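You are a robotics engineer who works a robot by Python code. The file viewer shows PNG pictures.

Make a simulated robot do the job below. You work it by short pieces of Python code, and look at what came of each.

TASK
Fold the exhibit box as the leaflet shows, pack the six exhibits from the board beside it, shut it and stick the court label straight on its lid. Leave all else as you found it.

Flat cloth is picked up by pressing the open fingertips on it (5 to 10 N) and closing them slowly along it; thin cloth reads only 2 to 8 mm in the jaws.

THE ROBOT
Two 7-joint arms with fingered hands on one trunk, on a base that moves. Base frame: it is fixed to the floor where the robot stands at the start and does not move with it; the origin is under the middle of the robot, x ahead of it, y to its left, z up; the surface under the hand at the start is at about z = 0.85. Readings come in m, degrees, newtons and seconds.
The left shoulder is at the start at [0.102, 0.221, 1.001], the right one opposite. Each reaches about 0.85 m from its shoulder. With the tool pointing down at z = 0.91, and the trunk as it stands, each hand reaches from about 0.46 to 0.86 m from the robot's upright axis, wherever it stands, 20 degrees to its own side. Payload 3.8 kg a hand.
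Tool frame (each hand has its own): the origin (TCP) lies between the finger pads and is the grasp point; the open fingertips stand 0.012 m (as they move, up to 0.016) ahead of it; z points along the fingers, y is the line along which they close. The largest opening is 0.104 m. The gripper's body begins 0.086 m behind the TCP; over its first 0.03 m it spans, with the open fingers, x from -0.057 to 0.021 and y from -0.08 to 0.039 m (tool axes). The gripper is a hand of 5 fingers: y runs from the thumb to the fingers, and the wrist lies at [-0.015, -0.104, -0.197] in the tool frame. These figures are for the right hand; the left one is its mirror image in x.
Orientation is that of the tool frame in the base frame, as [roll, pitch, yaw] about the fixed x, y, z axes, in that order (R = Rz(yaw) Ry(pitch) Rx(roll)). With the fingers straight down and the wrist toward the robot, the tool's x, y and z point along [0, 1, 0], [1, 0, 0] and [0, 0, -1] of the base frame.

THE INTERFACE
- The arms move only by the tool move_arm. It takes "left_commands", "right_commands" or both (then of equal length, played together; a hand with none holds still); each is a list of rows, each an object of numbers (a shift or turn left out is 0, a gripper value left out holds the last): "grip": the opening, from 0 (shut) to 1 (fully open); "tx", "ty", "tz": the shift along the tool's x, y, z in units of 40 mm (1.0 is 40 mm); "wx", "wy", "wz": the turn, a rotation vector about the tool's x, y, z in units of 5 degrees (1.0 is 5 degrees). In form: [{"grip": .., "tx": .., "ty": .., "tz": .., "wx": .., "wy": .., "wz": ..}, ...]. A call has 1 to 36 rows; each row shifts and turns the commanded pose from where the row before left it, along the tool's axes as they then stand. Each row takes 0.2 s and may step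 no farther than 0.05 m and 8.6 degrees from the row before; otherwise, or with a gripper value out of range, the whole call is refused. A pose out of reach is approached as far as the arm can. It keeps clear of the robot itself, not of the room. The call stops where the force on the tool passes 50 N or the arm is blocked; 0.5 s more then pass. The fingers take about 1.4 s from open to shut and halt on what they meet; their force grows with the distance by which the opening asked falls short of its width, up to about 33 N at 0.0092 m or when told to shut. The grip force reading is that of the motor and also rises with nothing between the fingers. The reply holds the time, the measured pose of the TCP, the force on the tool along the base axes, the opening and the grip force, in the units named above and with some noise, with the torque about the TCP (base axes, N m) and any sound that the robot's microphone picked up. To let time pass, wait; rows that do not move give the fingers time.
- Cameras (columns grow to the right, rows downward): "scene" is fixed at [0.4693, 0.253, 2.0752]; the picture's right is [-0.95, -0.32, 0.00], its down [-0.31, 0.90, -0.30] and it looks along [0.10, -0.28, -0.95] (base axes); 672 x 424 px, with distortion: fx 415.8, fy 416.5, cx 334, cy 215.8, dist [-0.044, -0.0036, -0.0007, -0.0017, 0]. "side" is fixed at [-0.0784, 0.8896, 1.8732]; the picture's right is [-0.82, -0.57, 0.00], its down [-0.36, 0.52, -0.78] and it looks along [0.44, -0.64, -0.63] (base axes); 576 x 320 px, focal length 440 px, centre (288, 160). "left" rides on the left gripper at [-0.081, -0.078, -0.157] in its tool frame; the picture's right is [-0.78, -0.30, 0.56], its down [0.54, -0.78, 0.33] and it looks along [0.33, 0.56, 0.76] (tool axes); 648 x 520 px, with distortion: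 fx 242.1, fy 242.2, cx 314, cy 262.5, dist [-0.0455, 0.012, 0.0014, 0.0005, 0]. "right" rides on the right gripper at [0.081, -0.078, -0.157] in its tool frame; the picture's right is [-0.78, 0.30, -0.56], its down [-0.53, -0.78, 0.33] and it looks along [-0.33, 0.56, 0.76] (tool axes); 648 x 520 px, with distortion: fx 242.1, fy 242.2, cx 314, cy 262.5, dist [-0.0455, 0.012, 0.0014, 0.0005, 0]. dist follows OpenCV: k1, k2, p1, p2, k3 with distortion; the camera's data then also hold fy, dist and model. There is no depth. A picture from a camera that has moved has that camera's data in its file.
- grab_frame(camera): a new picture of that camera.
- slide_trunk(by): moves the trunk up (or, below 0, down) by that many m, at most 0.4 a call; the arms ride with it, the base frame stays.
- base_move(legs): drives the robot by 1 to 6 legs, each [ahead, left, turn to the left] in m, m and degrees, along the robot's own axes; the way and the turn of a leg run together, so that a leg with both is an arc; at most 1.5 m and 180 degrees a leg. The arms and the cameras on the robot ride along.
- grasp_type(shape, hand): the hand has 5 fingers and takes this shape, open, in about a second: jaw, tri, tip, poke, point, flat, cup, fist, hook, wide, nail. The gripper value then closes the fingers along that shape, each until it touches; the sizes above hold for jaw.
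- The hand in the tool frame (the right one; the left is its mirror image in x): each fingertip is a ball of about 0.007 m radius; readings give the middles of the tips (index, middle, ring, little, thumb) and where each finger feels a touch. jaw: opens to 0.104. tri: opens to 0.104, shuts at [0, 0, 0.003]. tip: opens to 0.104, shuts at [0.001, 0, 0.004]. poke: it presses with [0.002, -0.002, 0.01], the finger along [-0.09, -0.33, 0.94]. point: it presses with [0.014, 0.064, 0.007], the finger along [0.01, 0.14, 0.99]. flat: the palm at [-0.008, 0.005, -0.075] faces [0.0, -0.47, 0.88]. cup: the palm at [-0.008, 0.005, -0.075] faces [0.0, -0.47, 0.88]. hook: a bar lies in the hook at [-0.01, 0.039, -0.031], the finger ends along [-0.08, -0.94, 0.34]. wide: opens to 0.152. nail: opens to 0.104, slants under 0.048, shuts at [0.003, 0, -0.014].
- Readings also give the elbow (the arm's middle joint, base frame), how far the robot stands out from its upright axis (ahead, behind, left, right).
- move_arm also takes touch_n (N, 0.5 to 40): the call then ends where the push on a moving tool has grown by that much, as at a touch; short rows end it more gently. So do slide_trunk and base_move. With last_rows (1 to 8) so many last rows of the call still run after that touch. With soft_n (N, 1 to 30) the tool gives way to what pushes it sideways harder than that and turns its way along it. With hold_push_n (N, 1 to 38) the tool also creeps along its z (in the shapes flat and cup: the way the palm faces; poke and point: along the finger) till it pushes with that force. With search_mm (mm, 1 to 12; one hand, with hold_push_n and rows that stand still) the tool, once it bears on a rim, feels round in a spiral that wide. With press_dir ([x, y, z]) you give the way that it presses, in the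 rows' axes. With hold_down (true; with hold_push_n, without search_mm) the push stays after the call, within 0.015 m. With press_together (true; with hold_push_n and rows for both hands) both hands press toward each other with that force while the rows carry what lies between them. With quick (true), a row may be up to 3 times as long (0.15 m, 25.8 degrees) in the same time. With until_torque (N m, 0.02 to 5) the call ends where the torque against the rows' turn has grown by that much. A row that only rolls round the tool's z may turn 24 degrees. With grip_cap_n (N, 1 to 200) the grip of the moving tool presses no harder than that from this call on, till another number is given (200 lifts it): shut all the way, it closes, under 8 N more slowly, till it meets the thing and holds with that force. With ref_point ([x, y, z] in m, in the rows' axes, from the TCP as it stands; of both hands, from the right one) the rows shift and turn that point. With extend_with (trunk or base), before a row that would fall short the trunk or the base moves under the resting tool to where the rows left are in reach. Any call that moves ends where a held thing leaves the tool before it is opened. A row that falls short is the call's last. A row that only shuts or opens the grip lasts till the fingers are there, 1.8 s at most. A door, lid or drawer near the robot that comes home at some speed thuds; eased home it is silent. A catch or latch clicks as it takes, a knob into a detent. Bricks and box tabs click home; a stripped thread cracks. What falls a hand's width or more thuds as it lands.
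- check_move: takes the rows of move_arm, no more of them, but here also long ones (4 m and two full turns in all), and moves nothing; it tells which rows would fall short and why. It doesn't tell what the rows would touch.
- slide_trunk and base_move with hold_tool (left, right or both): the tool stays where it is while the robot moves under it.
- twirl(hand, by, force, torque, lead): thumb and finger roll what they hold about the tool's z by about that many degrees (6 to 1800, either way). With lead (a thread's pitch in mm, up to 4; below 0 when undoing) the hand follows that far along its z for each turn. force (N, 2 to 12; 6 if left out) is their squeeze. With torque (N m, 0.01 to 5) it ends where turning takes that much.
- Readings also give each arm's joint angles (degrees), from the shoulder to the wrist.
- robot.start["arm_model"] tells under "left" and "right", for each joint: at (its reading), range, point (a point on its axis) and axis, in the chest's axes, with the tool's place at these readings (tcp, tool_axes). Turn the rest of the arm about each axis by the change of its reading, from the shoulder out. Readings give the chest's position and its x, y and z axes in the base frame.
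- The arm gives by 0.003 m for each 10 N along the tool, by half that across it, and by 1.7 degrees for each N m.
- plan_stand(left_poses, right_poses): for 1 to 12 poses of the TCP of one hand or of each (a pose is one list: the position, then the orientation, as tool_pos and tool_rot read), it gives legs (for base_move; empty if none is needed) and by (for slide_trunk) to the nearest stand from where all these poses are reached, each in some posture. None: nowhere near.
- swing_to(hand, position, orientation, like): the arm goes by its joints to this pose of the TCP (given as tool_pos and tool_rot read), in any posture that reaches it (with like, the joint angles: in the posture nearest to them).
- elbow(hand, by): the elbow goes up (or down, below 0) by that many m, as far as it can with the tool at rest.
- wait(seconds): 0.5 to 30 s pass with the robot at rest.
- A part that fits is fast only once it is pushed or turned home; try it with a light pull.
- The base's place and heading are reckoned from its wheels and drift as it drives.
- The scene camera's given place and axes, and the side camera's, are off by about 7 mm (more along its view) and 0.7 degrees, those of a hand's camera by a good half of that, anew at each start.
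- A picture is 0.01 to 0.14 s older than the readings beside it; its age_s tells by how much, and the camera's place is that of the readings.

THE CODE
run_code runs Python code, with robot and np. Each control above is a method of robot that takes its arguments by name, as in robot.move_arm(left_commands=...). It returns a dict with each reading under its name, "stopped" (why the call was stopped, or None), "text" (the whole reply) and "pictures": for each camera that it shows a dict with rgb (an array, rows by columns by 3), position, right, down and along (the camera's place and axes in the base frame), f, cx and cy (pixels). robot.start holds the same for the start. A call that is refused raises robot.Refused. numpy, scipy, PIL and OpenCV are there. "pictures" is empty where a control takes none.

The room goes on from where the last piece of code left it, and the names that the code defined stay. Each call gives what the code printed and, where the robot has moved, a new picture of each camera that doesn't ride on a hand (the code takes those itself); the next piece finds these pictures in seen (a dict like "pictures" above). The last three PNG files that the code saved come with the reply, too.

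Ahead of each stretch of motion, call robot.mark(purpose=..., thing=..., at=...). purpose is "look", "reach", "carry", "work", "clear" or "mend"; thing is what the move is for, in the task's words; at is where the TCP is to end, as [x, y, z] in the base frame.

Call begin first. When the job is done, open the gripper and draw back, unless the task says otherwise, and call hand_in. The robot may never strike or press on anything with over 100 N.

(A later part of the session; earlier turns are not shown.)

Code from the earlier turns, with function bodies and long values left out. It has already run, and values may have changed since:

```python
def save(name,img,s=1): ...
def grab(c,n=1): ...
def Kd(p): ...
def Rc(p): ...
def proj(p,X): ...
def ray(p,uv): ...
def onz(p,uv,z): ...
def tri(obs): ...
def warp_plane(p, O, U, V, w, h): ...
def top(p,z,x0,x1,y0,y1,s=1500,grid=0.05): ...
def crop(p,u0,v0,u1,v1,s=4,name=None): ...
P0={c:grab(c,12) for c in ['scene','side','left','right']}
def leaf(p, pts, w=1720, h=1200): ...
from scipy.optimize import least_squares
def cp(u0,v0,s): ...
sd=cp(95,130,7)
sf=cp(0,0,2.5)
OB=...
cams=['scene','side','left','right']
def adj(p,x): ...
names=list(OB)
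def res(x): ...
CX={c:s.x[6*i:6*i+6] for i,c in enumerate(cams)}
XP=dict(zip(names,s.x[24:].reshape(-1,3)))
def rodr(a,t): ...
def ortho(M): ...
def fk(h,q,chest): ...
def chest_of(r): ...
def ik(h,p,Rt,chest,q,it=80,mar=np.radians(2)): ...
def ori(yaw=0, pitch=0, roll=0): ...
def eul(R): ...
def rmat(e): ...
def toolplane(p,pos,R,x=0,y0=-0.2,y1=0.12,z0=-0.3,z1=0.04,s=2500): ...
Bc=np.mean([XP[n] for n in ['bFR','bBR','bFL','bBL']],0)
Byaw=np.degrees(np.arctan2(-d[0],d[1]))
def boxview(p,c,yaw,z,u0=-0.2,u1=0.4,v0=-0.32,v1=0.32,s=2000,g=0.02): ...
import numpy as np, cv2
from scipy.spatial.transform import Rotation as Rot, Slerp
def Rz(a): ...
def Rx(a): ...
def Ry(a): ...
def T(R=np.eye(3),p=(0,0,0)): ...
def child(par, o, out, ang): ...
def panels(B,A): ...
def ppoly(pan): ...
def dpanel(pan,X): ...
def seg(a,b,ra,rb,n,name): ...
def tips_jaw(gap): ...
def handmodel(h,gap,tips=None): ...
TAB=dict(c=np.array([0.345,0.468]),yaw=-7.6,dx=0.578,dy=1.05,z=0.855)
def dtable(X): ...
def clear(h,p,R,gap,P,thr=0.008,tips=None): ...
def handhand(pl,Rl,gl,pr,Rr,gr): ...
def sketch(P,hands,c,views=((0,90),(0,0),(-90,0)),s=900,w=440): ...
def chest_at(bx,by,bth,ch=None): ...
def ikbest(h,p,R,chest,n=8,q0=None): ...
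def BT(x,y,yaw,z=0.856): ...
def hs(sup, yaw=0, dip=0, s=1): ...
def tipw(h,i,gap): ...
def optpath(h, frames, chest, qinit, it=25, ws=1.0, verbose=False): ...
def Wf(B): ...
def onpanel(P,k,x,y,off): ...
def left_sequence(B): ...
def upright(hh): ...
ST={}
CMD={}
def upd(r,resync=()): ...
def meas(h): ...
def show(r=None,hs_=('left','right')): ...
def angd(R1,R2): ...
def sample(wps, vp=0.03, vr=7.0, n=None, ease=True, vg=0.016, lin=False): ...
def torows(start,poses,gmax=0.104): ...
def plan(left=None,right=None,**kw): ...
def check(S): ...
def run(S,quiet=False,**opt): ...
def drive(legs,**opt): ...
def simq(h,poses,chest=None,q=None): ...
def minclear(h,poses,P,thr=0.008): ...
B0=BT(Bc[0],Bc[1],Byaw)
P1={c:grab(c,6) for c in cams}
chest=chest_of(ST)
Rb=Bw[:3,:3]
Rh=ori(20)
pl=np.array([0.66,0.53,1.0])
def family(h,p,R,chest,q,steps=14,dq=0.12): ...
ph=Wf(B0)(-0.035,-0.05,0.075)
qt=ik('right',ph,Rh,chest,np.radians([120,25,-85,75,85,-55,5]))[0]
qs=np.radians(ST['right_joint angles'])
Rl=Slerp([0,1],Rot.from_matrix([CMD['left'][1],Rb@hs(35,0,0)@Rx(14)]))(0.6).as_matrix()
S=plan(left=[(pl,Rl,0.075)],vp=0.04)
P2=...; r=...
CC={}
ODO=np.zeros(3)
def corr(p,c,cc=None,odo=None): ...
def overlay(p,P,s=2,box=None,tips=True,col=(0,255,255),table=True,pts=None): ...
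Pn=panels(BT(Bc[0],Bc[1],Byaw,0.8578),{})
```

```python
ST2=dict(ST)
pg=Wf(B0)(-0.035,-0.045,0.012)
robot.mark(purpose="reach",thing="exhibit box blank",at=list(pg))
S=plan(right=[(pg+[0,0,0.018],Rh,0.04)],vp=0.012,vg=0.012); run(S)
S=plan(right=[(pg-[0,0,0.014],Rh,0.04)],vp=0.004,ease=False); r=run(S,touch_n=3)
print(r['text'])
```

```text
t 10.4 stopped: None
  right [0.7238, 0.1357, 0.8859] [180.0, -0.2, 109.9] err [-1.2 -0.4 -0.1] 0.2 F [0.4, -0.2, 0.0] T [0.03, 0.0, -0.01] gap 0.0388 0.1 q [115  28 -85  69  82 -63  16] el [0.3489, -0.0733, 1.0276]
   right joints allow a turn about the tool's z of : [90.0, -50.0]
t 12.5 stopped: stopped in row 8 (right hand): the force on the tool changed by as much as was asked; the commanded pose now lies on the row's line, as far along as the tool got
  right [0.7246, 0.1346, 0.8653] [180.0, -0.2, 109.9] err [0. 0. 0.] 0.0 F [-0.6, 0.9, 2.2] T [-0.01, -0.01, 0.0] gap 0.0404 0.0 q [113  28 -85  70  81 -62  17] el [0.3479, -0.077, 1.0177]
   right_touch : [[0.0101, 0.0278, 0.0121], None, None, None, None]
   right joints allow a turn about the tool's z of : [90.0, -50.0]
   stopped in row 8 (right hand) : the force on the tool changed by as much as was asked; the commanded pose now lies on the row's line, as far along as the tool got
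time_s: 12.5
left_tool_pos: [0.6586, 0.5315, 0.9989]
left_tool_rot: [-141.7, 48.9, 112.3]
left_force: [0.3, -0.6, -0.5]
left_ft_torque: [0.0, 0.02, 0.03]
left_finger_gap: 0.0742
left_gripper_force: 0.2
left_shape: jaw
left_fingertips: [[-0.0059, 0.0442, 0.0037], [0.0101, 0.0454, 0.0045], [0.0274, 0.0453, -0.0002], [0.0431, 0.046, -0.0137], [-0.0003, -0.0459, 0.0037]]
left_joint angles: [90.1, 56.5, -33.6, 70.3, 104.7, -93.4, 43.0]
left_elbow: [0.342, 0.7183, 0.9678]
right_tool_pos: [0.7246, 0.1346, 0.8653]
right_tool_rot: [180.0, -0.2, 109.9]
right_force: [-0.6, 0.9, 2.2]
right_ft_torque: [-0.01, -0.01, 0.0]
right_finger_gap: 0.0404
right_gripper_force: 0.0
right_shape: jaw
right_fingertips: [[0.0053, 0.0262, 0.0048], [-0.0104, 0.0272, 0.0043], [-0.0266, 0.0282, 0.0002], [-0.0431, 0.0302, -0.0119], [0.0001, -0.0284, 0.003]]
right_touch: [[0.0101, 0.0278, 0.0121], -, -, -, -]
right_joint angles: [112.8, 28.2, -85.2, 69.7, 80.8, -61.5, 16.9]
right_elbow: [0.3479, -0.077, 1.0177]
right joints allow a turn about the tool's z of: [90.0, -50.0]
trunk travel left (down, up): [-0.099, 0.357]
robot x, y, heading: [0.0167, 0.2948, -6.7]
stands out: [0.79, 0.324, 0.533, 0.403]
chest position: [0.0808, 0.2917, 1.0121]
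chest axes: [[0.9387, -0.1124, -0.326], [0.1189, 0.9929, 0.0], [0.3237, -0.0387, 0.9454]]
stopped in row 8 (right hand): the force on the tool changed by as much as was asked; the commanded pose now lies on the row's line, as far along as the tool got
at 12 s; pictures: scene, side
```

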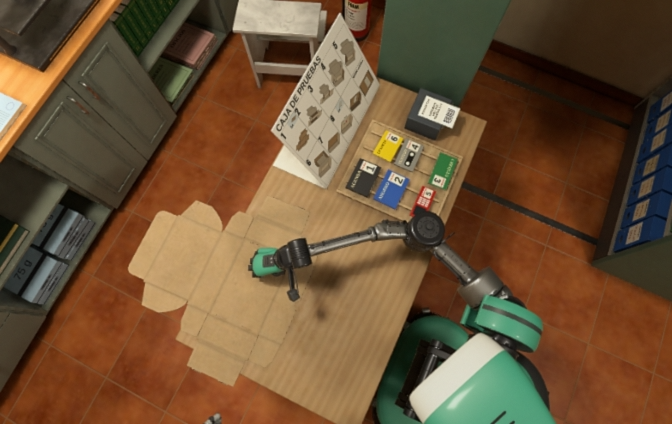

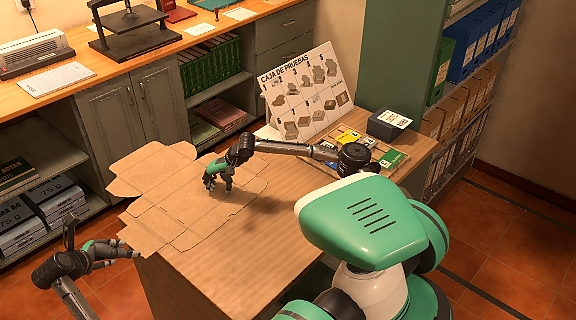

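```python
l2=cp(260,50,4); rr2=cp(0,20,2.4); f16=cp(0,0,1.6)
OB2={n:dict(v) for n,v in OB.items()}
def add(view,f,d):
    for n,uv in d.items(): OB2.setdefault(n,{})[view]=f(*uv)
add('left2',l2,dict(inLB=(81,509),eFL=(371,1005),eFL2=(432,1027),fwL=(527,1016),eBL=(256,497),eBL2=(230,397),lflL=(202,149),lFL=(301,141),lBL=(374,381),tabFL=(164,386),lflR=(683,283),eFR=(924,887),eFR2=(910,914),spLF=(337,870),bFL=(478,855),bBL=(397,517),lfBL=(1028,797),brdBL=(1047,843),agBL=(1098,871)))
add('right2',rr2,dict(inLF=(22,60),inLB=(425,89),spLF=(145,256),bFL=(282,425),bBL=(610,331),eBL=(534,219),lBL=(706,312),lflL=(762,213),tabFL=(580,170),fwL=(4,510),fwR=(527,1130),bFR=(684,942),spRF=(795,1072),inRF=(908,1182),inRB=(1014,905)))
add('left1',f16,dict(inRF=(896,254),inRB=(775,187),eFR=(864,353),eFR2=(849,381),fwR=(797,419),spRF=(818,314),bFR=(743,361),bBR=(652,274),eBR=(703,233),eBR2=(681,213),lBR=(618,247),lflR=(609,181),eFL=(512,564),eFL2=(533,566),fwL=(573,549),bFL=(545,492),spLF=(497,523),inLB=(424,456),lfFoot=(846,109)))
add('right1',f16,dict(inRF=(393,299),inRB=(433,239),eFR=(306,292),eFR2=(276,286),fwR=(231,259),bFR=(269,223),spRF=(333,264),eBR2=(404,181),lflR=(429,134),lfBL=(451,350),lfTL=(622,131),lfTR=(829,371),brdBL=(446,368),brdFL=(290,654),brdFR=(550,744),ahBL=(425,452),ahFL=(392,514),ahFR=(481,565),ahBR=(504,503),agBL=(457,385),agFL=(430,435),agFR=(508,481),agBR=(527,432),chFL=(453,699),chFR=(548,726),chBR=(560,658),labFL=(639,691),labFR=(685,709)))
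VIEW={'scene':(P0['scene'],0,0),'side':(P0['side'],1,0),'left':(P0['left'],2,0),'right':(P0['right'],3,0),'left1':(P1['left'],2,1),'right1':(P1['right'],3,1),'left2':(P2['left'],2,1),'right2':(P2['right'],3,1)}
pv=np.array([0.55,0.25,0])
def mv(q,odo,inv=False):
    q=dict(q); Rr=Rot.from_euler('z',odo[2]).as_matrix(); t=np.array([odo[0],odo[1],0])
    if inv: q['position']=Rr.T@(q['position']-t-pv)+pv; Rr=Rr.T
    else: q['position']=Rr@(q['position']-pv)+pv+t
    for k in('right','down','along'): q[k]=Rr@q[k]
    return q
def camc(p,cc):
    M=ortho(Rc(p)); return adj(p,np.r_[M.T@cc[:3],M.T@cc[3:]])
blank=names[:26]
NC=27
def camsof(x): return {v:(mv(camc(p,x[6*i:6*i+6]),x[24:27],True) if e else camc(p,x[6*i:6*i+6])) for v,(p,i,e) in VIEW.items()}
idx={v:[k for k,n in enumerate(names) if v in OB2[n]] for v in VIEW}; UV={v:np.array([OB2[names[k]][v] for k in idx[v]]) for v in VIEW}
def res(x):
    C=camsof(x); X=x[NC:].reshape(-1,3); r=[]
    for v in VIEW: r.append(((proj(C[v],X[idx[v]])-UV[v])/(0.5 if v in cams else 0.7)).ravel())
    for i in range(4):
        k=1 if i<2 else 0.55
        r+=[x[6*i:6*i+3]/(np.array([0.005,0.005,0.008])*k),x[6*i+3:6*i+6]/np.radians(0.5*k)]
    r.append(x[24:27]/[0.01,0.01,0.02]); r.append((X[:26,2]-0.8532)/np.array([0.0004 if n[0] in'bfs' else 0.001 for n in blank]))
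    return np.concatenate(r)
x0=np.r_[np.concatenate([CC[c] for c in cams]),0,0.008,0,np.array([XP[n] for n in names]).ravel()]
s=least_squares(res,x0,loss='soft_l1',x_scale=0.01); print(s.cost,len(s.fun))
for i,c in enumerate(cams): CC[c]=s.x[6*i:6*i+6]; print(c,np.round(CC[c][:3]*1000,1),np.round(np.degrees(CC[c][3:]),2))
ODO=s.x[24:27].copy(); print('odo',ODO[:2],np.degrees(ODO[2]))
XT=dict(zip(names,s.x[NC:].reshape(-1,3)))   # true (start) frame
def rep(X,odo=None):
    odo=ODO if odo is None else odo
    return (np.array(X)-pv)@Rot.from_euler('z',odo[2]).as_matrix().T+pv+[odo[0],odo[1],0]
C=camsof(s.x)
for v in VIEW: print(v,np.sqrt(((proj(C[v],np.array([XT[names[k]] for k in idx[v]]))-UV[v])**2).mean()).round(2))
Xr={n:rep(XT[n]) for n in names}
Bc=np.mean([Xr[n] for n in ['bFR','bBR','bFL','bBL']],0); d=(Xr['inLF']-Xr['inRF'])+(Xr['inLB']-Xr['inRB']); Byaw=np.degrees(np.arctan2(-d[0],d[1])); print(Bc,Byaw)
for n in names[:27]: print(n,np.round(Rz(-Byaw)@(Xr[n]-Bc),4))
Cl=corr(P2['left'],'left'); Cs=corr(P2['side'],'side'); Cr=corr(P1['right'],'right')
E=[Xr['tabFL'],onz(Cl,l2(243,875),0.8505),onz(Cl,l2(280,1118),0.8505),onz(Cl,f16(573,830),0.8505),onz(Cs,sf(580,800),0.8505),onz(Cs,sd(437,853),0.8505)]
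print(np.round(E,4)); E=np.array(E); k=np.polyfit(E[:,0],E[:,1],1); print(k,np.degrees(np.arctan(k[0])))
print('near',np.round([onz(Cl,f16(680,830),0.8505),onz(Cl,f16(997,574),0.8505),onz(Cr,f16(643,808),0.8505),onz(Cr,f16(2,609),0.8505)],4))
```

```text
115.29291068882048 519
scene [-0.4 -0.1 -1. ] [-0.33 -0.34  1.36]
side [ 0.9 -1.8 10.5] [-0.18  0.35  0.51]
left [ 7.4  3.2 14. ] [ 0.09  0.14 -0.24]
right [-5.6 -1.7  4.7] [ 0.14 -0.18  0.18]
odo [-0.00242875  0.00541254] 0.45779644099072847
scene 0.37
side 0.36
left 0.33
right 0.23
left1 0.61
right1 0.68
left2 0.83
right2 0.64
[0.76447827 0.18561404 0.85329001] -4.119176903791592
bFR [-0.0804 -0.1205  0.0003]
bBR [ 8.000e-02 -1.198e-01  1.000e-04]
bFL [-0.0794  0.1203 -0.0003]
bBL [ 7.98e-02  1.20e-01 -1.00e-04]
spRF [-0.0792 -0.1944 -0.0002]
inRF [-0.0716 -0.2711 -0.0012]
inRB [ 7.11e-02 -2.71e-01 -1.00e-04]
eFR [-0.1325 -0.1931 -0.0004]
eFR2 [-1.460e-01 -1.687e-01 -1.000e-04]
fwR [-1.501e-01 -1.196e-01 -1.000e-04]
fwL [-1.512e-01  1.191e-01 -1.000e-04]
eFL [-0.133   0.1935 -0.0008]
eFL2 [-1.461e-01  1.695e-01  1.000e-04]
eBR [ 0.0851 -0.1911 -0.0015]
eBR2 [ 0.1328 -0.1924 -0.0002]
eBL [ 0.0832  0.192  -0.0005]
eBL2 [0.1325 0.1948 0.    ]
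lBR [ 0.1516 -0.1123  0.0011]
lBL [0.1527 0.113  0.0005]
lflR [ 0.275  -0.1731 -0.0008]
lflL [2.755e-01 1.765e-01 1.000e-04]
lFR [ 0.3024 -0.1089 -0.0009]
lFL [ 0.3034  0.1118 -0.0006]
inLB [7.250e-02 2.734e-01 2.000e-04]
inLF [-0.073   0.2733  0.0003]
spLF [-0.0808  0.1948 -0.0002]
tabFL [ 0.138   0.2236 -0.0033]
[[0.9181 0.3988 0.85  ]
 [0.7048 0.4266 0.8505]
 [0.617  0.4387 0.8505]
 [0.3877 0.4712 0.8505]
 [0.3835 0.4681 0.8505]
 [0.7041 0.4255 0.8505]]
[-0.13395957  0.52108857] -7.629894341231957
near [[ 0.3277  0.373   0.8505]
 [ 0.2194 -0.5678  0.8505]
 [ 0.2176 -0.557   0.8505]
 [ 0.294   0.0426  0.8505]]
at 12 s; pictures: none, as the robot has not moved
```

```python
TAB.update(c=np.array([0.341,0.4754]),yaw=-7.63,z=0.8507,dx=0.582)
ZB=0.852   # mid-plane of the card
def BT(x,y,yaw,z=ZB): return T(Rz(yaw),(x,y,z))
def look(cs=cams,n=4):
    return {c:corr(grab(c,n),c) for c in cs}
V=look()
B0=BT(Bc[0],Bc[1],Byaw); Pn=panels(BT(Bc[0],Bc[1],Byaw,0.8532),{})
a=overlay(V['left'],Pn,3,(200,120,520,420)); b=overlay(V['right'],Pn,3,(200,150,450,450))
save('a.png',np.hstack([a,b]))
Bw=BT(0.53,0.5211-0.13396*0.53-0.104,-6.0); print(Bw[:3,3])
p,R=CMD['right'][:2]; Dl=Bw@np.linalg.inv(B0); pt=Dl[:3,:3]@p+Dl[:3,3]; Rt=Dl[:3,:3]@R; print(pt,eul(Rt))
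S=plan(right=[(pt,Rt,0.04)],vp=0.015); check(S)
print(min(handhand(*CMD['left'],*b) for b in S['right']))
```

```text
[0.53      0.3461012 0.852    ]
[0.4884689  0.29642348 0.8653    ] [np.float64(180.0), np.float64(-0.2), np.float64(108.02)]
check 21 rows: every row is in reach
right fingertips at the last pose, as now bent (base frame): [[0.511, 0.311, 0.861], [0.517, 0.295, 0.861], [0.523, 0.28, 0.865], [0.529, 0.265, 0.877], [0.461, 0.288, 0.862]]
(235.3, 'thumb_tip', 'palm')
at 12 s; pictures: scene, side, a.png
```

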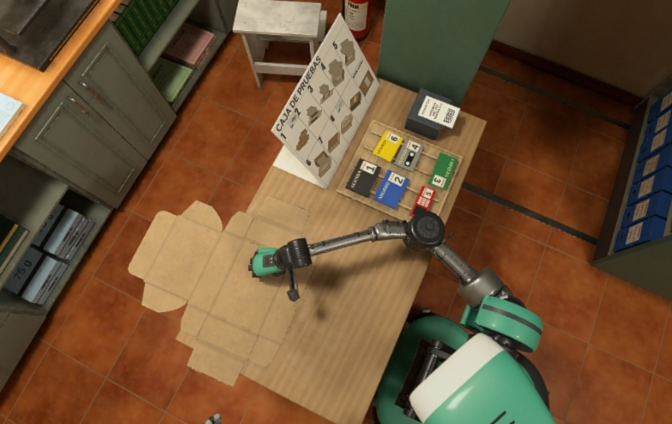

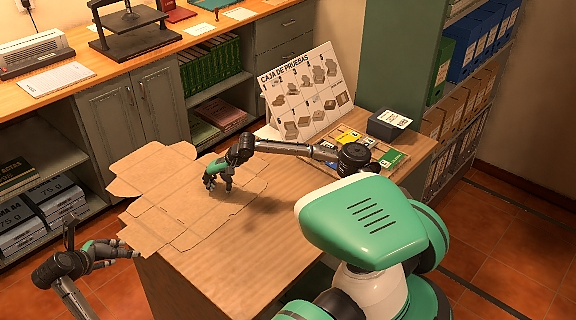

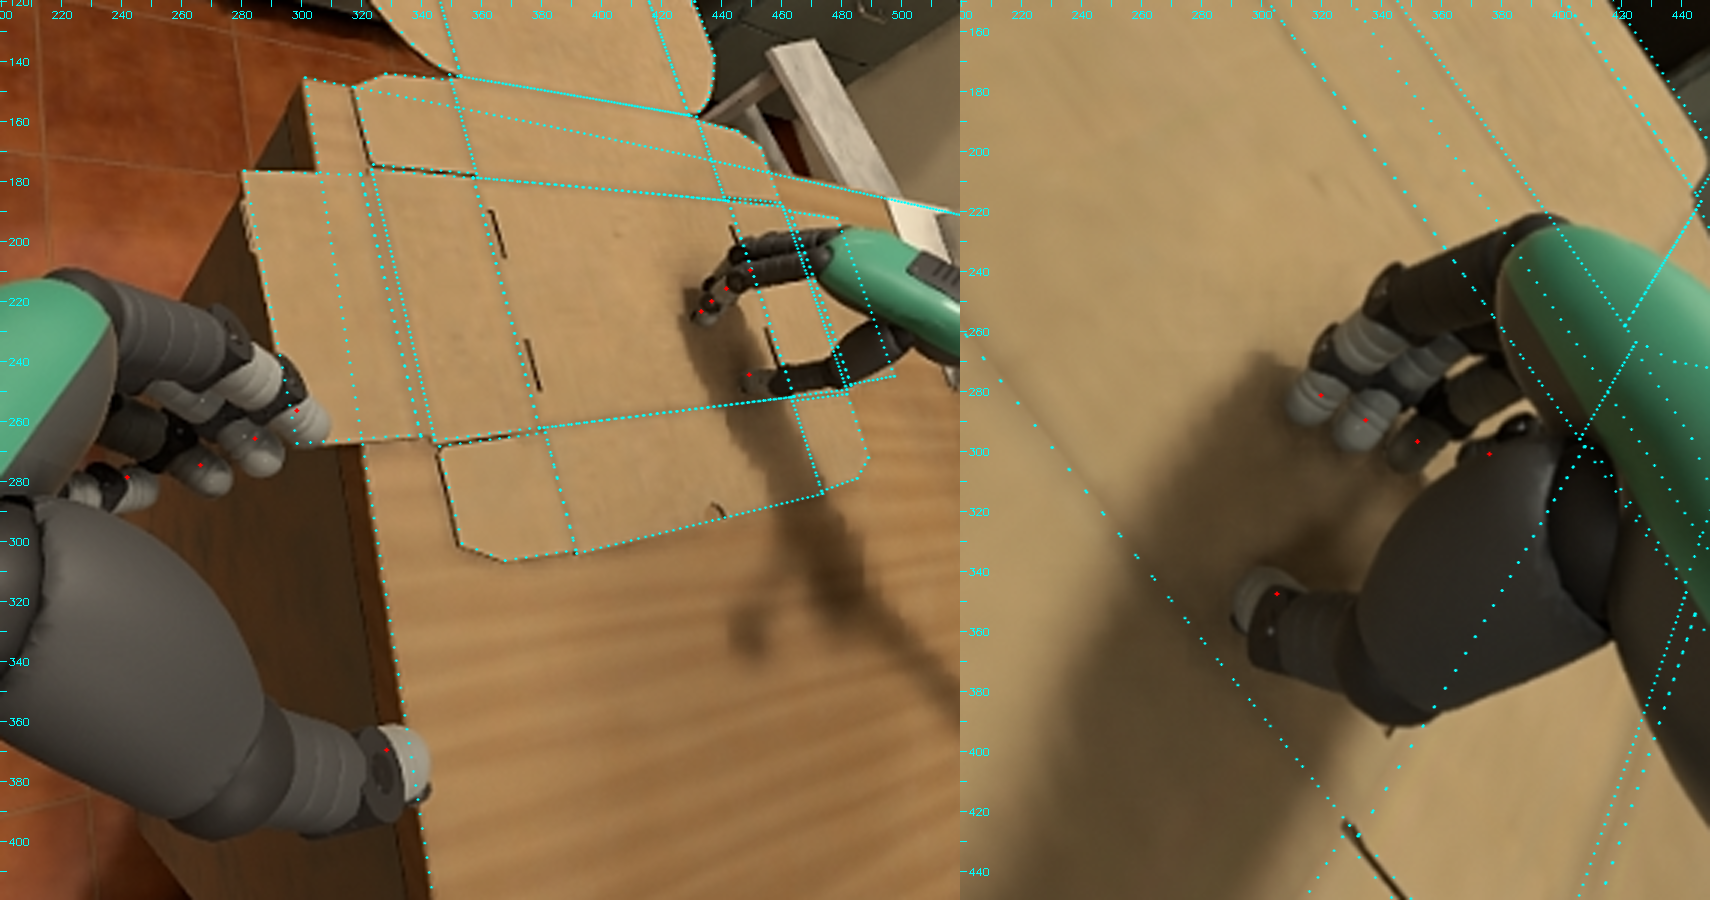

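```python
robot.mark(purpose="carry",thing="exhibit box blank",at=list(pt))
p,R,g=CMD['right']
r=run({'right':[(p,R,g)]*4},hold_push_n=7)
print(ST['right_fingertips'])
```

```text
t 13.8 stopped: None
  right [0.7249, 0.1347, 0.8658] [179.9, -0.2, 109.8] err [0. 0. 0.] 0.0 F [0.7, -1.6, 8.3] T [0.03, 0.08, -0.04] gap 0.0379 0.0 q [113  28 -85  70  81 -62  17] el [0.3448, -0.0728, 1.018]
   left_mean force : [0.13, 0.09, -0.15]
   right_mean force : [-0.28, -0.61, 5.44]
   right_touch : [[0.0105, 0.0283, 0.0118], None, None, None, [0.0036, -0.0318, 0.0121]]
   right joints allow a turn about the tool's z of : [90.0, -50.0]
[[0.0052, 0.0268, 0.0044], [-0.0104, 0.0272, 0.0043], [-0.0266, 0.0282, 0.0002], [-0.0431, 0.0302, -0.0119], [0.0001, -0.0284, 0.003]]
at 14 s; pictures: scene, side
```

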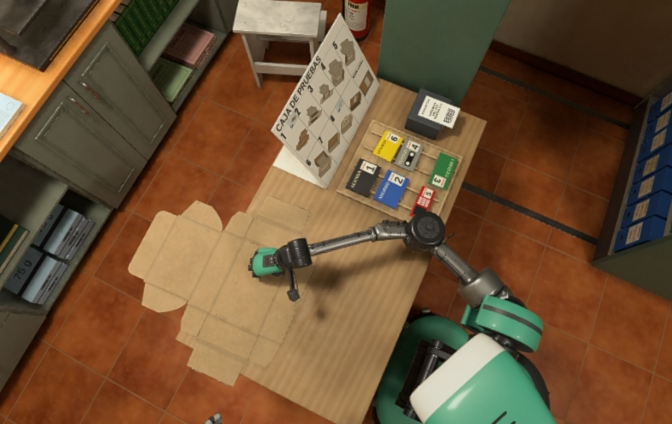

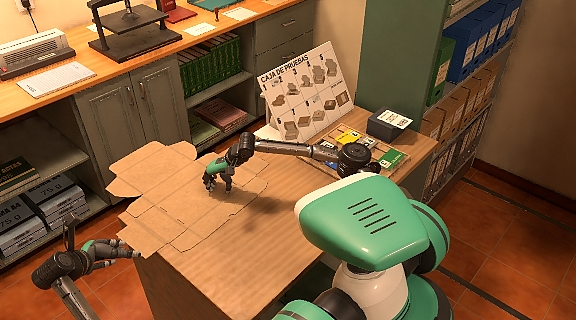

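```python
p0,R0,g=CMD['right']; pA=p0+(pt-p0)*0.3; pA[2]=p0[2]
S=plan(right=[(pA,R0,g)],vp=0.012); r=run(S,hold_push_n=7)
V=look(['left','scene'])
Bn=B0.copy(); Bn[:2,3]+=(meas('right')[0]-p0)[:2]
save('a.png',overlay(V['left'],panels(Bn,{}),3,(220,50,560,420)))
```

```text
t 16.1 stopped: None
  right [0.6553, 0.1828, 0.865] [179.6, -0.1, 109.7] err [0. 0. 0.] 0.0 F [3.3, -1.7, 6.9] T [-0.04, 0.02, 0.01] gap 0.0371 1.6 q [113  34 -86  91  74 -65  34] el [0.3335, -0.1007, 1.0212]
   right_touch : [[0.0095, 0.0266, 0.0124], [-0.0076, 0.0249, 0.0124], None, None, [0.0026, -0.0243, 0.011]]
   right joints allow a turn about the tool's z of : [120.0, -90.0]
at 16 s; pictures: scene, side, a.png
```

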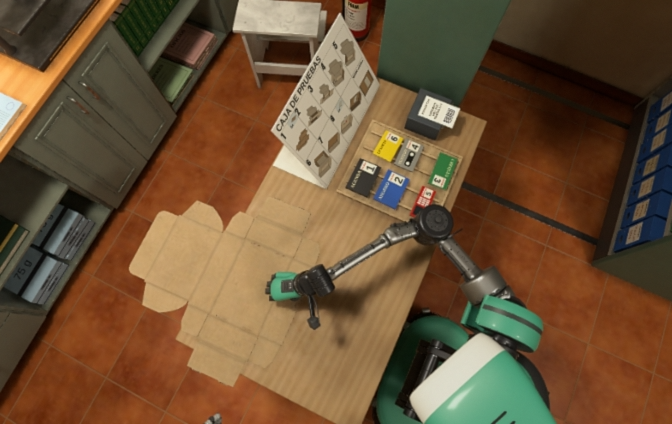

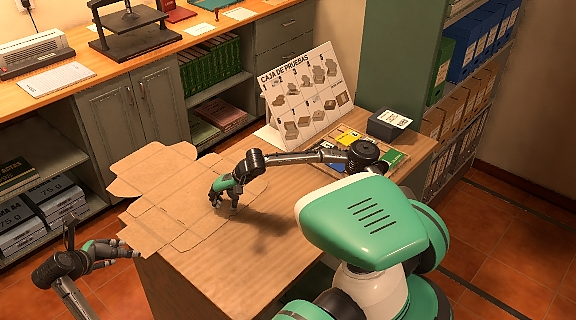

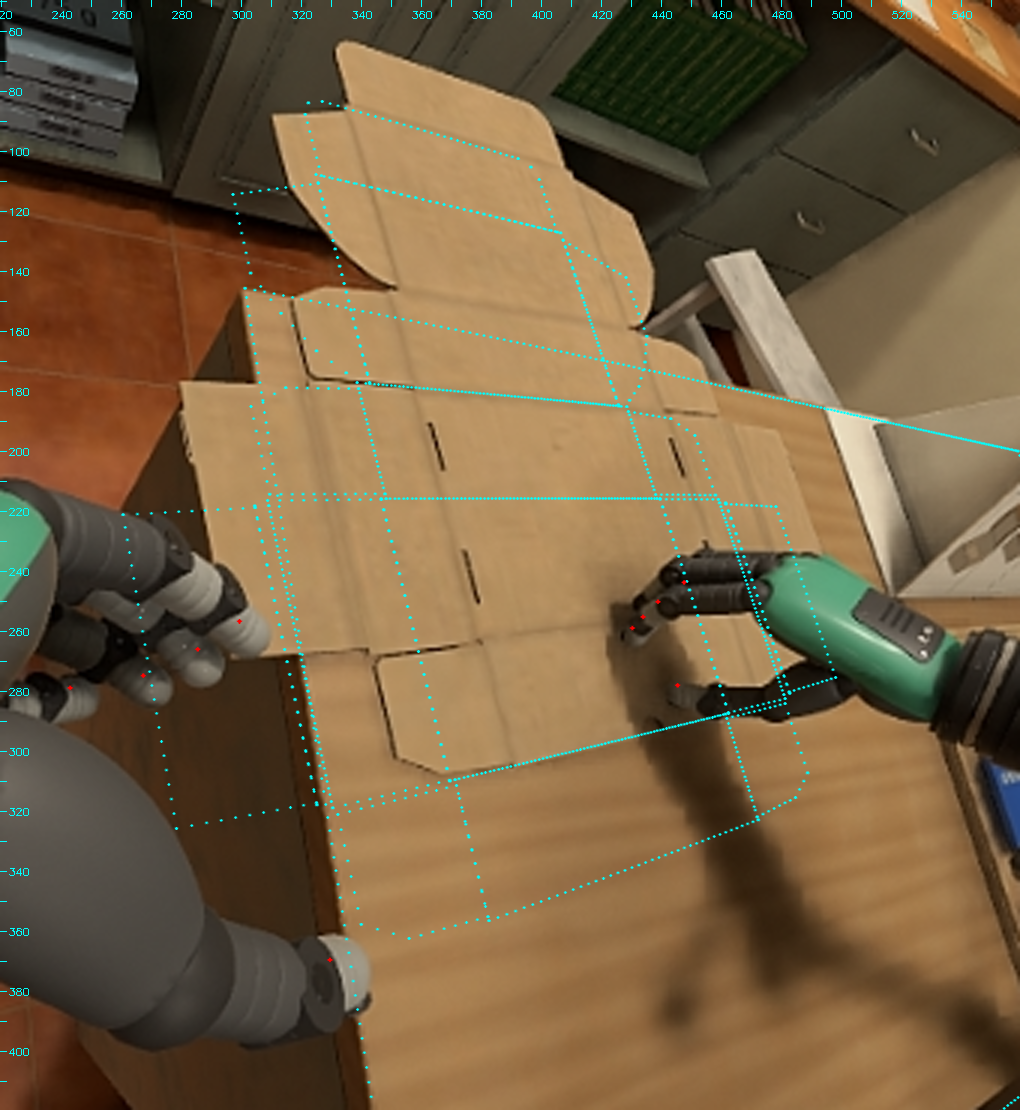

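```python
print(ST['right_fingertips'])
pg=Wf(B0)(-0.068,-0.025,0.0125); p,R,g=CMD['right']
robot.mark(purpose="mend",thing="exhibit box blank",at=list(pg))
S=plan(right=[(p+[0.004,0,0.010],Rh,0.05),(pg+[0,0,0.012],Rh,0.104),(pg+[0,0,0.004],Rh,0.104)],vp=0.01,vg=0.014); run(S)
p,R,g=CMD['right']
r=run({'right':[(p,R,g)]*6},hold_push_n=7)
print(ST['right_fingertips'])
```

```text
[[0.0052, 0.0264, 0.0032], [-0.0107, 0.0264, 0.004], [-0.0266, 0.0282, 0.0002], [-0.0431, 0.0302, -0.0119], [-0.0015, -0.021, 0.0019]]
t 18.1 stopped: None
  right [0.6923, 0.1673, 0.8643] [-179.6, 0.3, 110.5] err [-2.6  1.7 -4.2] 0.7 F [-0.7, 0.0, 2.1] T [0.04, -0.14, -0.01] gap 0.0949 0.0 q [112  30 -84  79  76 -64  25] el [0.3451, -0.0865, 1.0169]
   right_touch : [None, [-0.0068, 0.0611, 0.012], None, None, None]
   right joints allow a turn about the tool's z of : [100.0, -70.0]
t 19.4 stopped: None
  right [0.6924, 0.1655, 0.8642] [179.7, 0.5, 110.4] err [0. 0. 0.] 0.0 F [-2.0, -1.4, 6.1] T [0.07, -0.37, -0.01] gap 0.0972 0.1 q [112  30 -84  80  75 -64  26] el [0.3425, -0.0828, 1.0143]
   left_mean force : [-0.13, -0.05, 0.25]
   right_mean force : [-1.95, -0.97, 5.1]
   right_touch : [None, [-0.0083, 0.0624, 0.0113], None, None, None]
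   right joints allow a turn about the tool's z of : [110.0, -70.0]
[[0.0059, 0.058, 0.0031], [-0.0113, 0.0592, 0.0046], [-0.0276, 0.0605, 0.0], [-0.0439, 0.0575, -0.0186], [-0.0002, -0.0588, 0.001]]
at 19 s; pictures: scene, side
```

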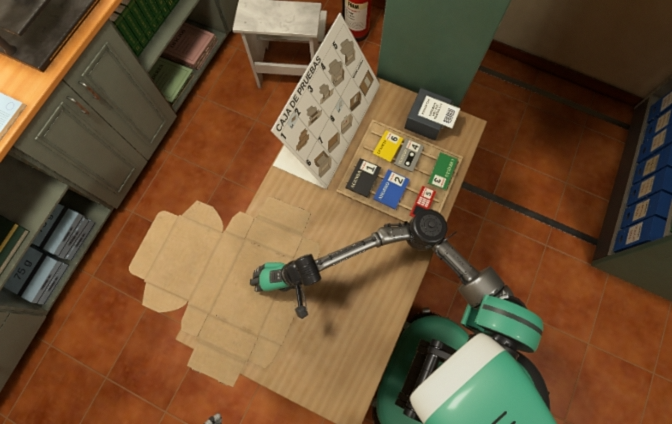

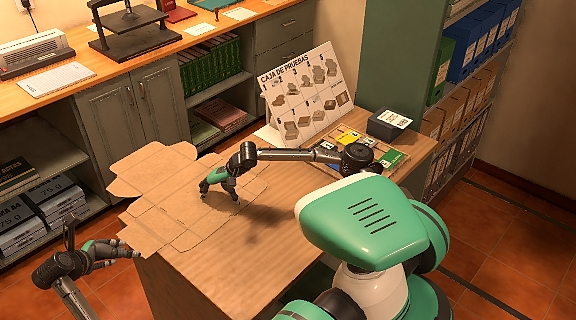

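```python
p,R,g=CMD['right']; Rf=ori(20,4)
tipt=Wf(B0)(-0.015,-0.025,0.008)
pf=tipt-Rf@np.array([-0.003,0.106,-0.019])
print(pf)
robot.mark(purpose="mend",thing="exhibit box blank",at=list(pf))
S=plan(right=[(np.array([pf[0],pf[1],p[2]+0.016]),Rf,g)],vp=0.02); S['right'][0]=(p+[0,0,0.008],S['right'][0][1],g); run(S)
r=robot.grasp_type(shape='flat',hand='right'); ST.clear(); upd(r,('right',)); show(r,['right']); print(ST['right_fingertips'])
V=look(['left','right']); save('a.png',np.hstack([crop(V['left'],380,160,648,400,3),crop(V['right'],200,100,500,340,3)]))
```

```text
[0.64857584 0.12886265 0.8336521 ]
t 20.8 stopped: None
  right [0.6492, 0.132, 0.8765] [176.7, 0.0, 109.6] err [ 0.6  3.1 -3.7] 0.8 F [0.1, 0.4, 0.7] T [-0.01, 0.05, 0.02] gap 0.0972 0.1 q [111  43 -82  96  73 -64  30] el [0.3025, -0.1352, 1.012]
   right joints allow a turn about the tool's z of : [140.0, -100.0]
t 21.7 stopped: None
  right [0.649, 0.1321, 0.8769] [176.7, -0.2, 109.7] err [0. 0. 0.] 0.0 F [0.0, 0.7, -0.3] T [-0.04, 0.02, -0.02] gap 0.0001 0.1 q [111  43 -82  96  74 -64  30] el [0.3025, -0.1352, 1.012]
[[0.0116, 0.0938, -0.0224], [-0.0113, 0.1014, -0.0134], [-0.0313, 0.0955, -0.0211], [-0.0528, 0.072, -0.031], [0.0482, 0.0516, -0.0452]]
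at 22 s; pictures: scene, side, a.png
```

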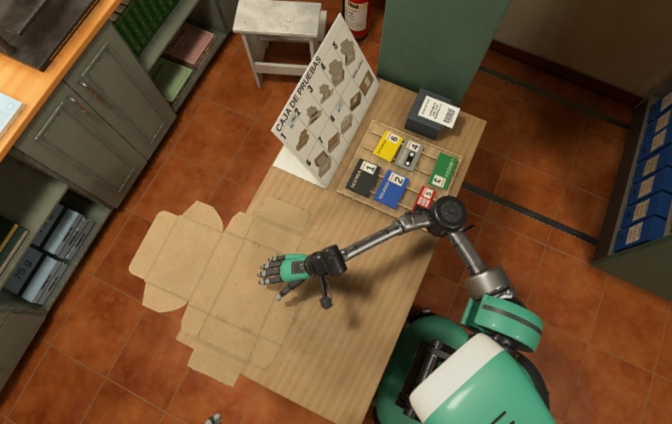

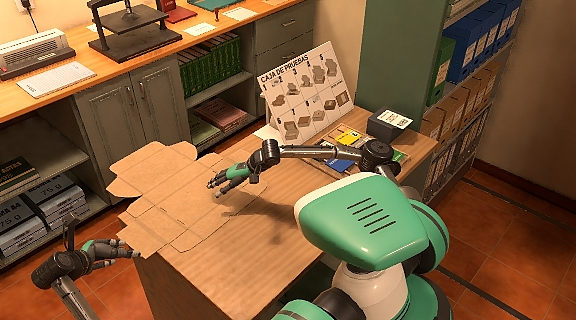

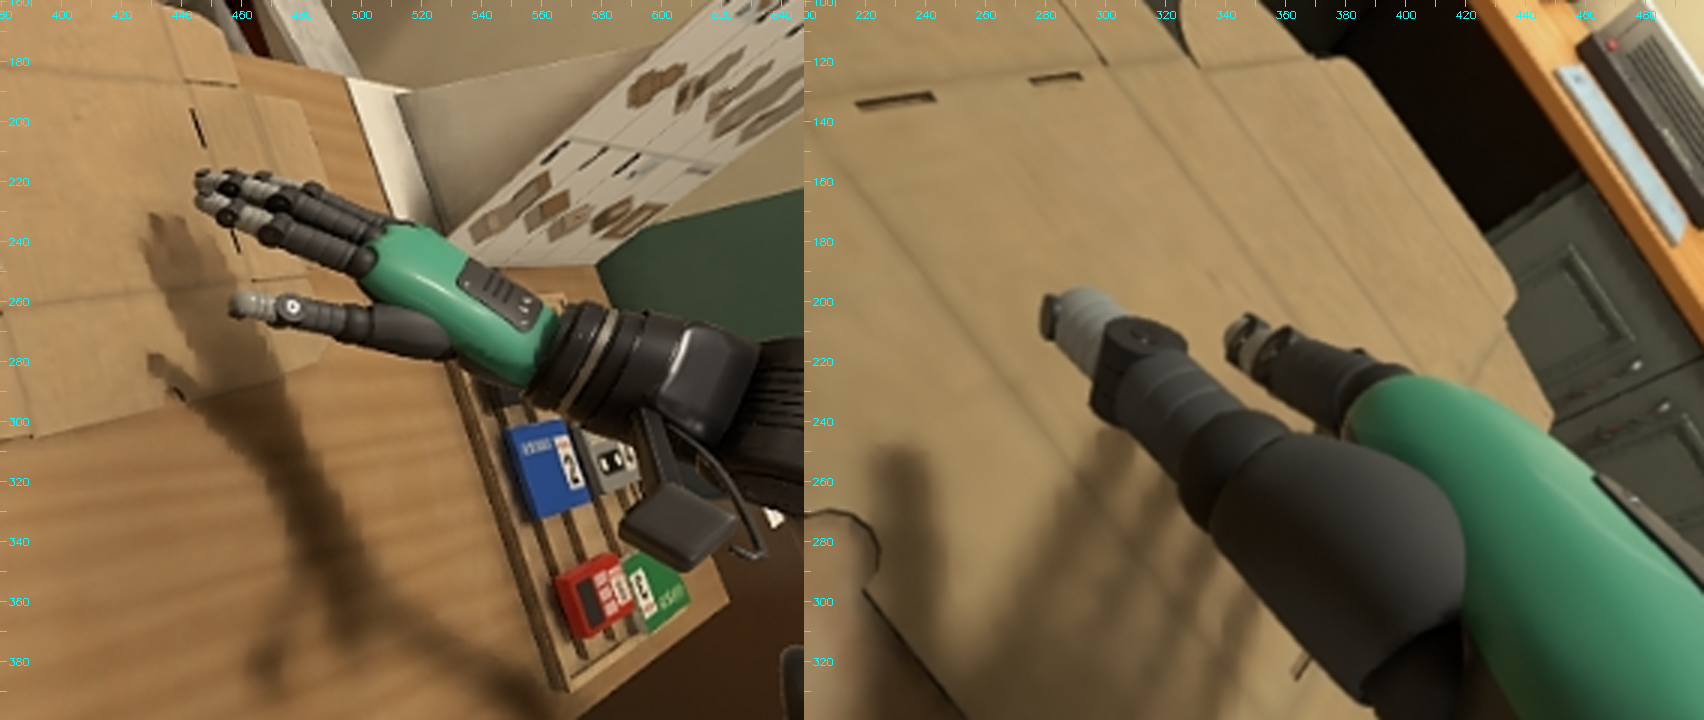

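```python
FLAT=np.array(ST['right_fingertips'])
n=np.array([0.25,-0.258,0.93]); n/=np.linalg.norm(n)
ax=np.cross(n,[0,0,1]); Rtilt=Rot.from_rotvec(ax/np.linalg.norm(ax)*np.arccos(n[2])).as_matrix()
Rf=ori(20)@Rtilt; print(Rf@n, (FLAT@Rf.T)[:,2]-(FLAT@Rf.T)[1,2])
tipt=Wf(B0)(-0.005,-0.04,0.0012+0.0075); pf=tipt-Rf@FLAT[1]
print(np.round((FLAT@Rf.T+pf-B0[:3,3])@B0[:3,:3],3))
Dl=Bw@np.linalg.inv(B0); pt=Dl[:3,:3]@pf+Dl[:3,3]; Rt=Dl[:3,:3]@Rf
g=CMD['right'][2]
S=plan(right=[(pf+[0,0,0.008],Rf,g),(pf,Rf,g),(pt,Rt,g)],vp=0.02,lin=True); check(S)
for o in simq('right',S['right'])[::4]: print(o)
```

```text
[-4.28315302e-17  5.19779295e-17 -1.00000000e+00] [0.00068627 0.         0.01067105 0.01921588 0.00185621]
[[-0.023 -0.022  0.009]
 [-0.005 -0.04   0.009]
 [-0.005 -0.059  0.019]
 [-0.021 -0.088  0.028]
 [-0.081 -0.004  0.011]]
check 20 rows: every row is in reach
right fingertips at the last pose, as now bent (base frame): [[0.505, 0.325, 0.861], [0.52, 0.305, 0.861], [0.518, 0.285, 0.871], [0.499, 0.259, 0.88], [0.45, 0.348, 0.862]]
(array([111,  44, -83,  98,  70, -62,  31]), np.float64(0.0), np.float64(0.0), array([ 0.3 , -0.14,  1.01]))
(array([105,  46, -89, 109,  41, -57,  45]), np.float64(0.0), np.float64(0.0), array([ 0.29, -0.15,  0.99]))
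(array([105,  46, -89, 122,  36, -68,  55]), np.float64(0.0), np.float64(0.0), array([ 0.29, -0.15,  0.98]))
(array([105,  41, -90, 132,  32, -80,  65]), np.float64(0.0), np.float64(0.0), array([ 0.31, -0.13,  0.98]))
(array([104,  31, -91, 138,  31, -94,  74]), np.float64(0.0), np.float64(0.0), array([ 0.34, -0.09,  0.98]))
at 22 s; pictures: scene, side
```

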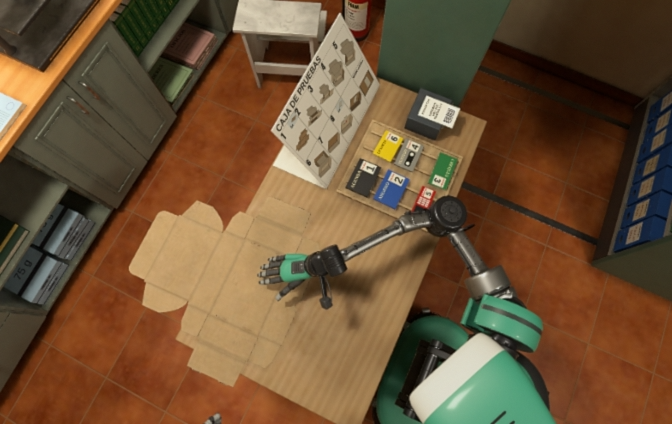

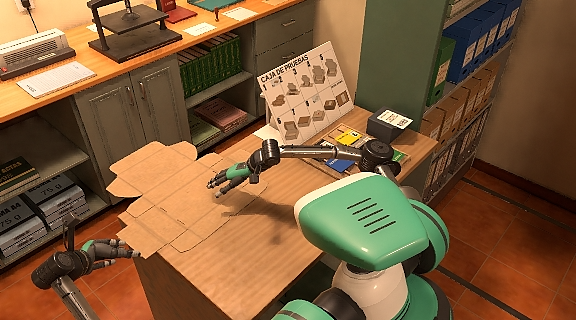

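```python
tipt=Wf(B0)(0.025,-0.035,0.0012+0.0075); pf=tipt-Rf@FLAT[1]
pt=Dl[:3,:3]@pf+Dl[:3,3]
robot.mark(purpose="reach",thing="exhibit box blank",at=list(pf))
S=plan(right=[(pf+[0,0,0.012],Rf,g),(pf+[0,0,0.003],Rf,g,0.4)],vp=0.018,vr=6); run(S)
dn=list(Rf.T@np.array([0,0,-1.]))
r=run({'right':[tuple(CMD['right'])]*6},hold_push_n=6,press_dir=dn)
robot.mark(purpose="carry",thing="exhibit box blank",at=list(pt))
p0,R0,_=CMD['right']; dirn=(pt-pf)/np.linalg.norm(pt-pf)
r=run(plan(right=[(p0+dirn*0.04,R0,g)],vp=0.01),hold_push_n=6,press_dir=dn)
V=look(['left','scene'])
Bn=B0.copy(); Bn[:2,3]+=(meas('right')[0]-p0)[:2]
save('a.png',overlay(V['left'],panels(Bn,{}),3,(220,50,648,420)))
```

```text
t 24.2 stopped: None
  right [0.6966, 0.1193, 0.8213] [164.4, 14.3, 107.9] err [-0.5 -1.4 -0.8] 0.3 F [0.0, -0.5, -0.5] T [0.03, 0.0, -0.02] gap 0.0001 0.1 q [106  42 -89  98  45 -53  40] el [0.3065, -0.1348, 0.9871]
   right joints allow a turn about the tool's z of : [150.0, -110.0]
t 25.9 stopped: None
  right [0.6967, 0.1188, 0.8128] [164.1, 14.0, 107.9] err [0. 0. 0.] 0.0 F [-1.3, 0.1, 2.4] T [0.18, -0.11, 0.0] gap 0.0962 0.0 q [104  42 -89  98  43 -52  40] el [0.3035, -0.1326, 0.9811]
   left_mean force : [-0.03, 0.02, 0.15]
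   right_mean force : [-0.24, -0.51, 1.41]
   right_touch : [None, None, None, None, [0.0473, 0.0585, -0.0399]]
   right joints allow a turn about the tool's z of : [150.0, -120.0]
t 27.6 stopped: None
  right [0.6657, 0.1407, 0.8108] [163.6, 13.8, 107.3] err [0. 0. 0.] 0.0 F [1.1, -1.4, 6.1] T [0.44, -0.27, -0.16] gap 0.0 0.1 q [103  43 -88 106  38 -57  47] el [0.3013, -0.1389, 0.9772]
   right_touch : [[0.0118, 0.096, -0.0214], None, None, None, [0.0471, 0.0599, -0.0405]]
   right joints allow a turn about the tool's z of : [150.0, -180.0]
at 28 s; pictures: scene, side, a.png
```

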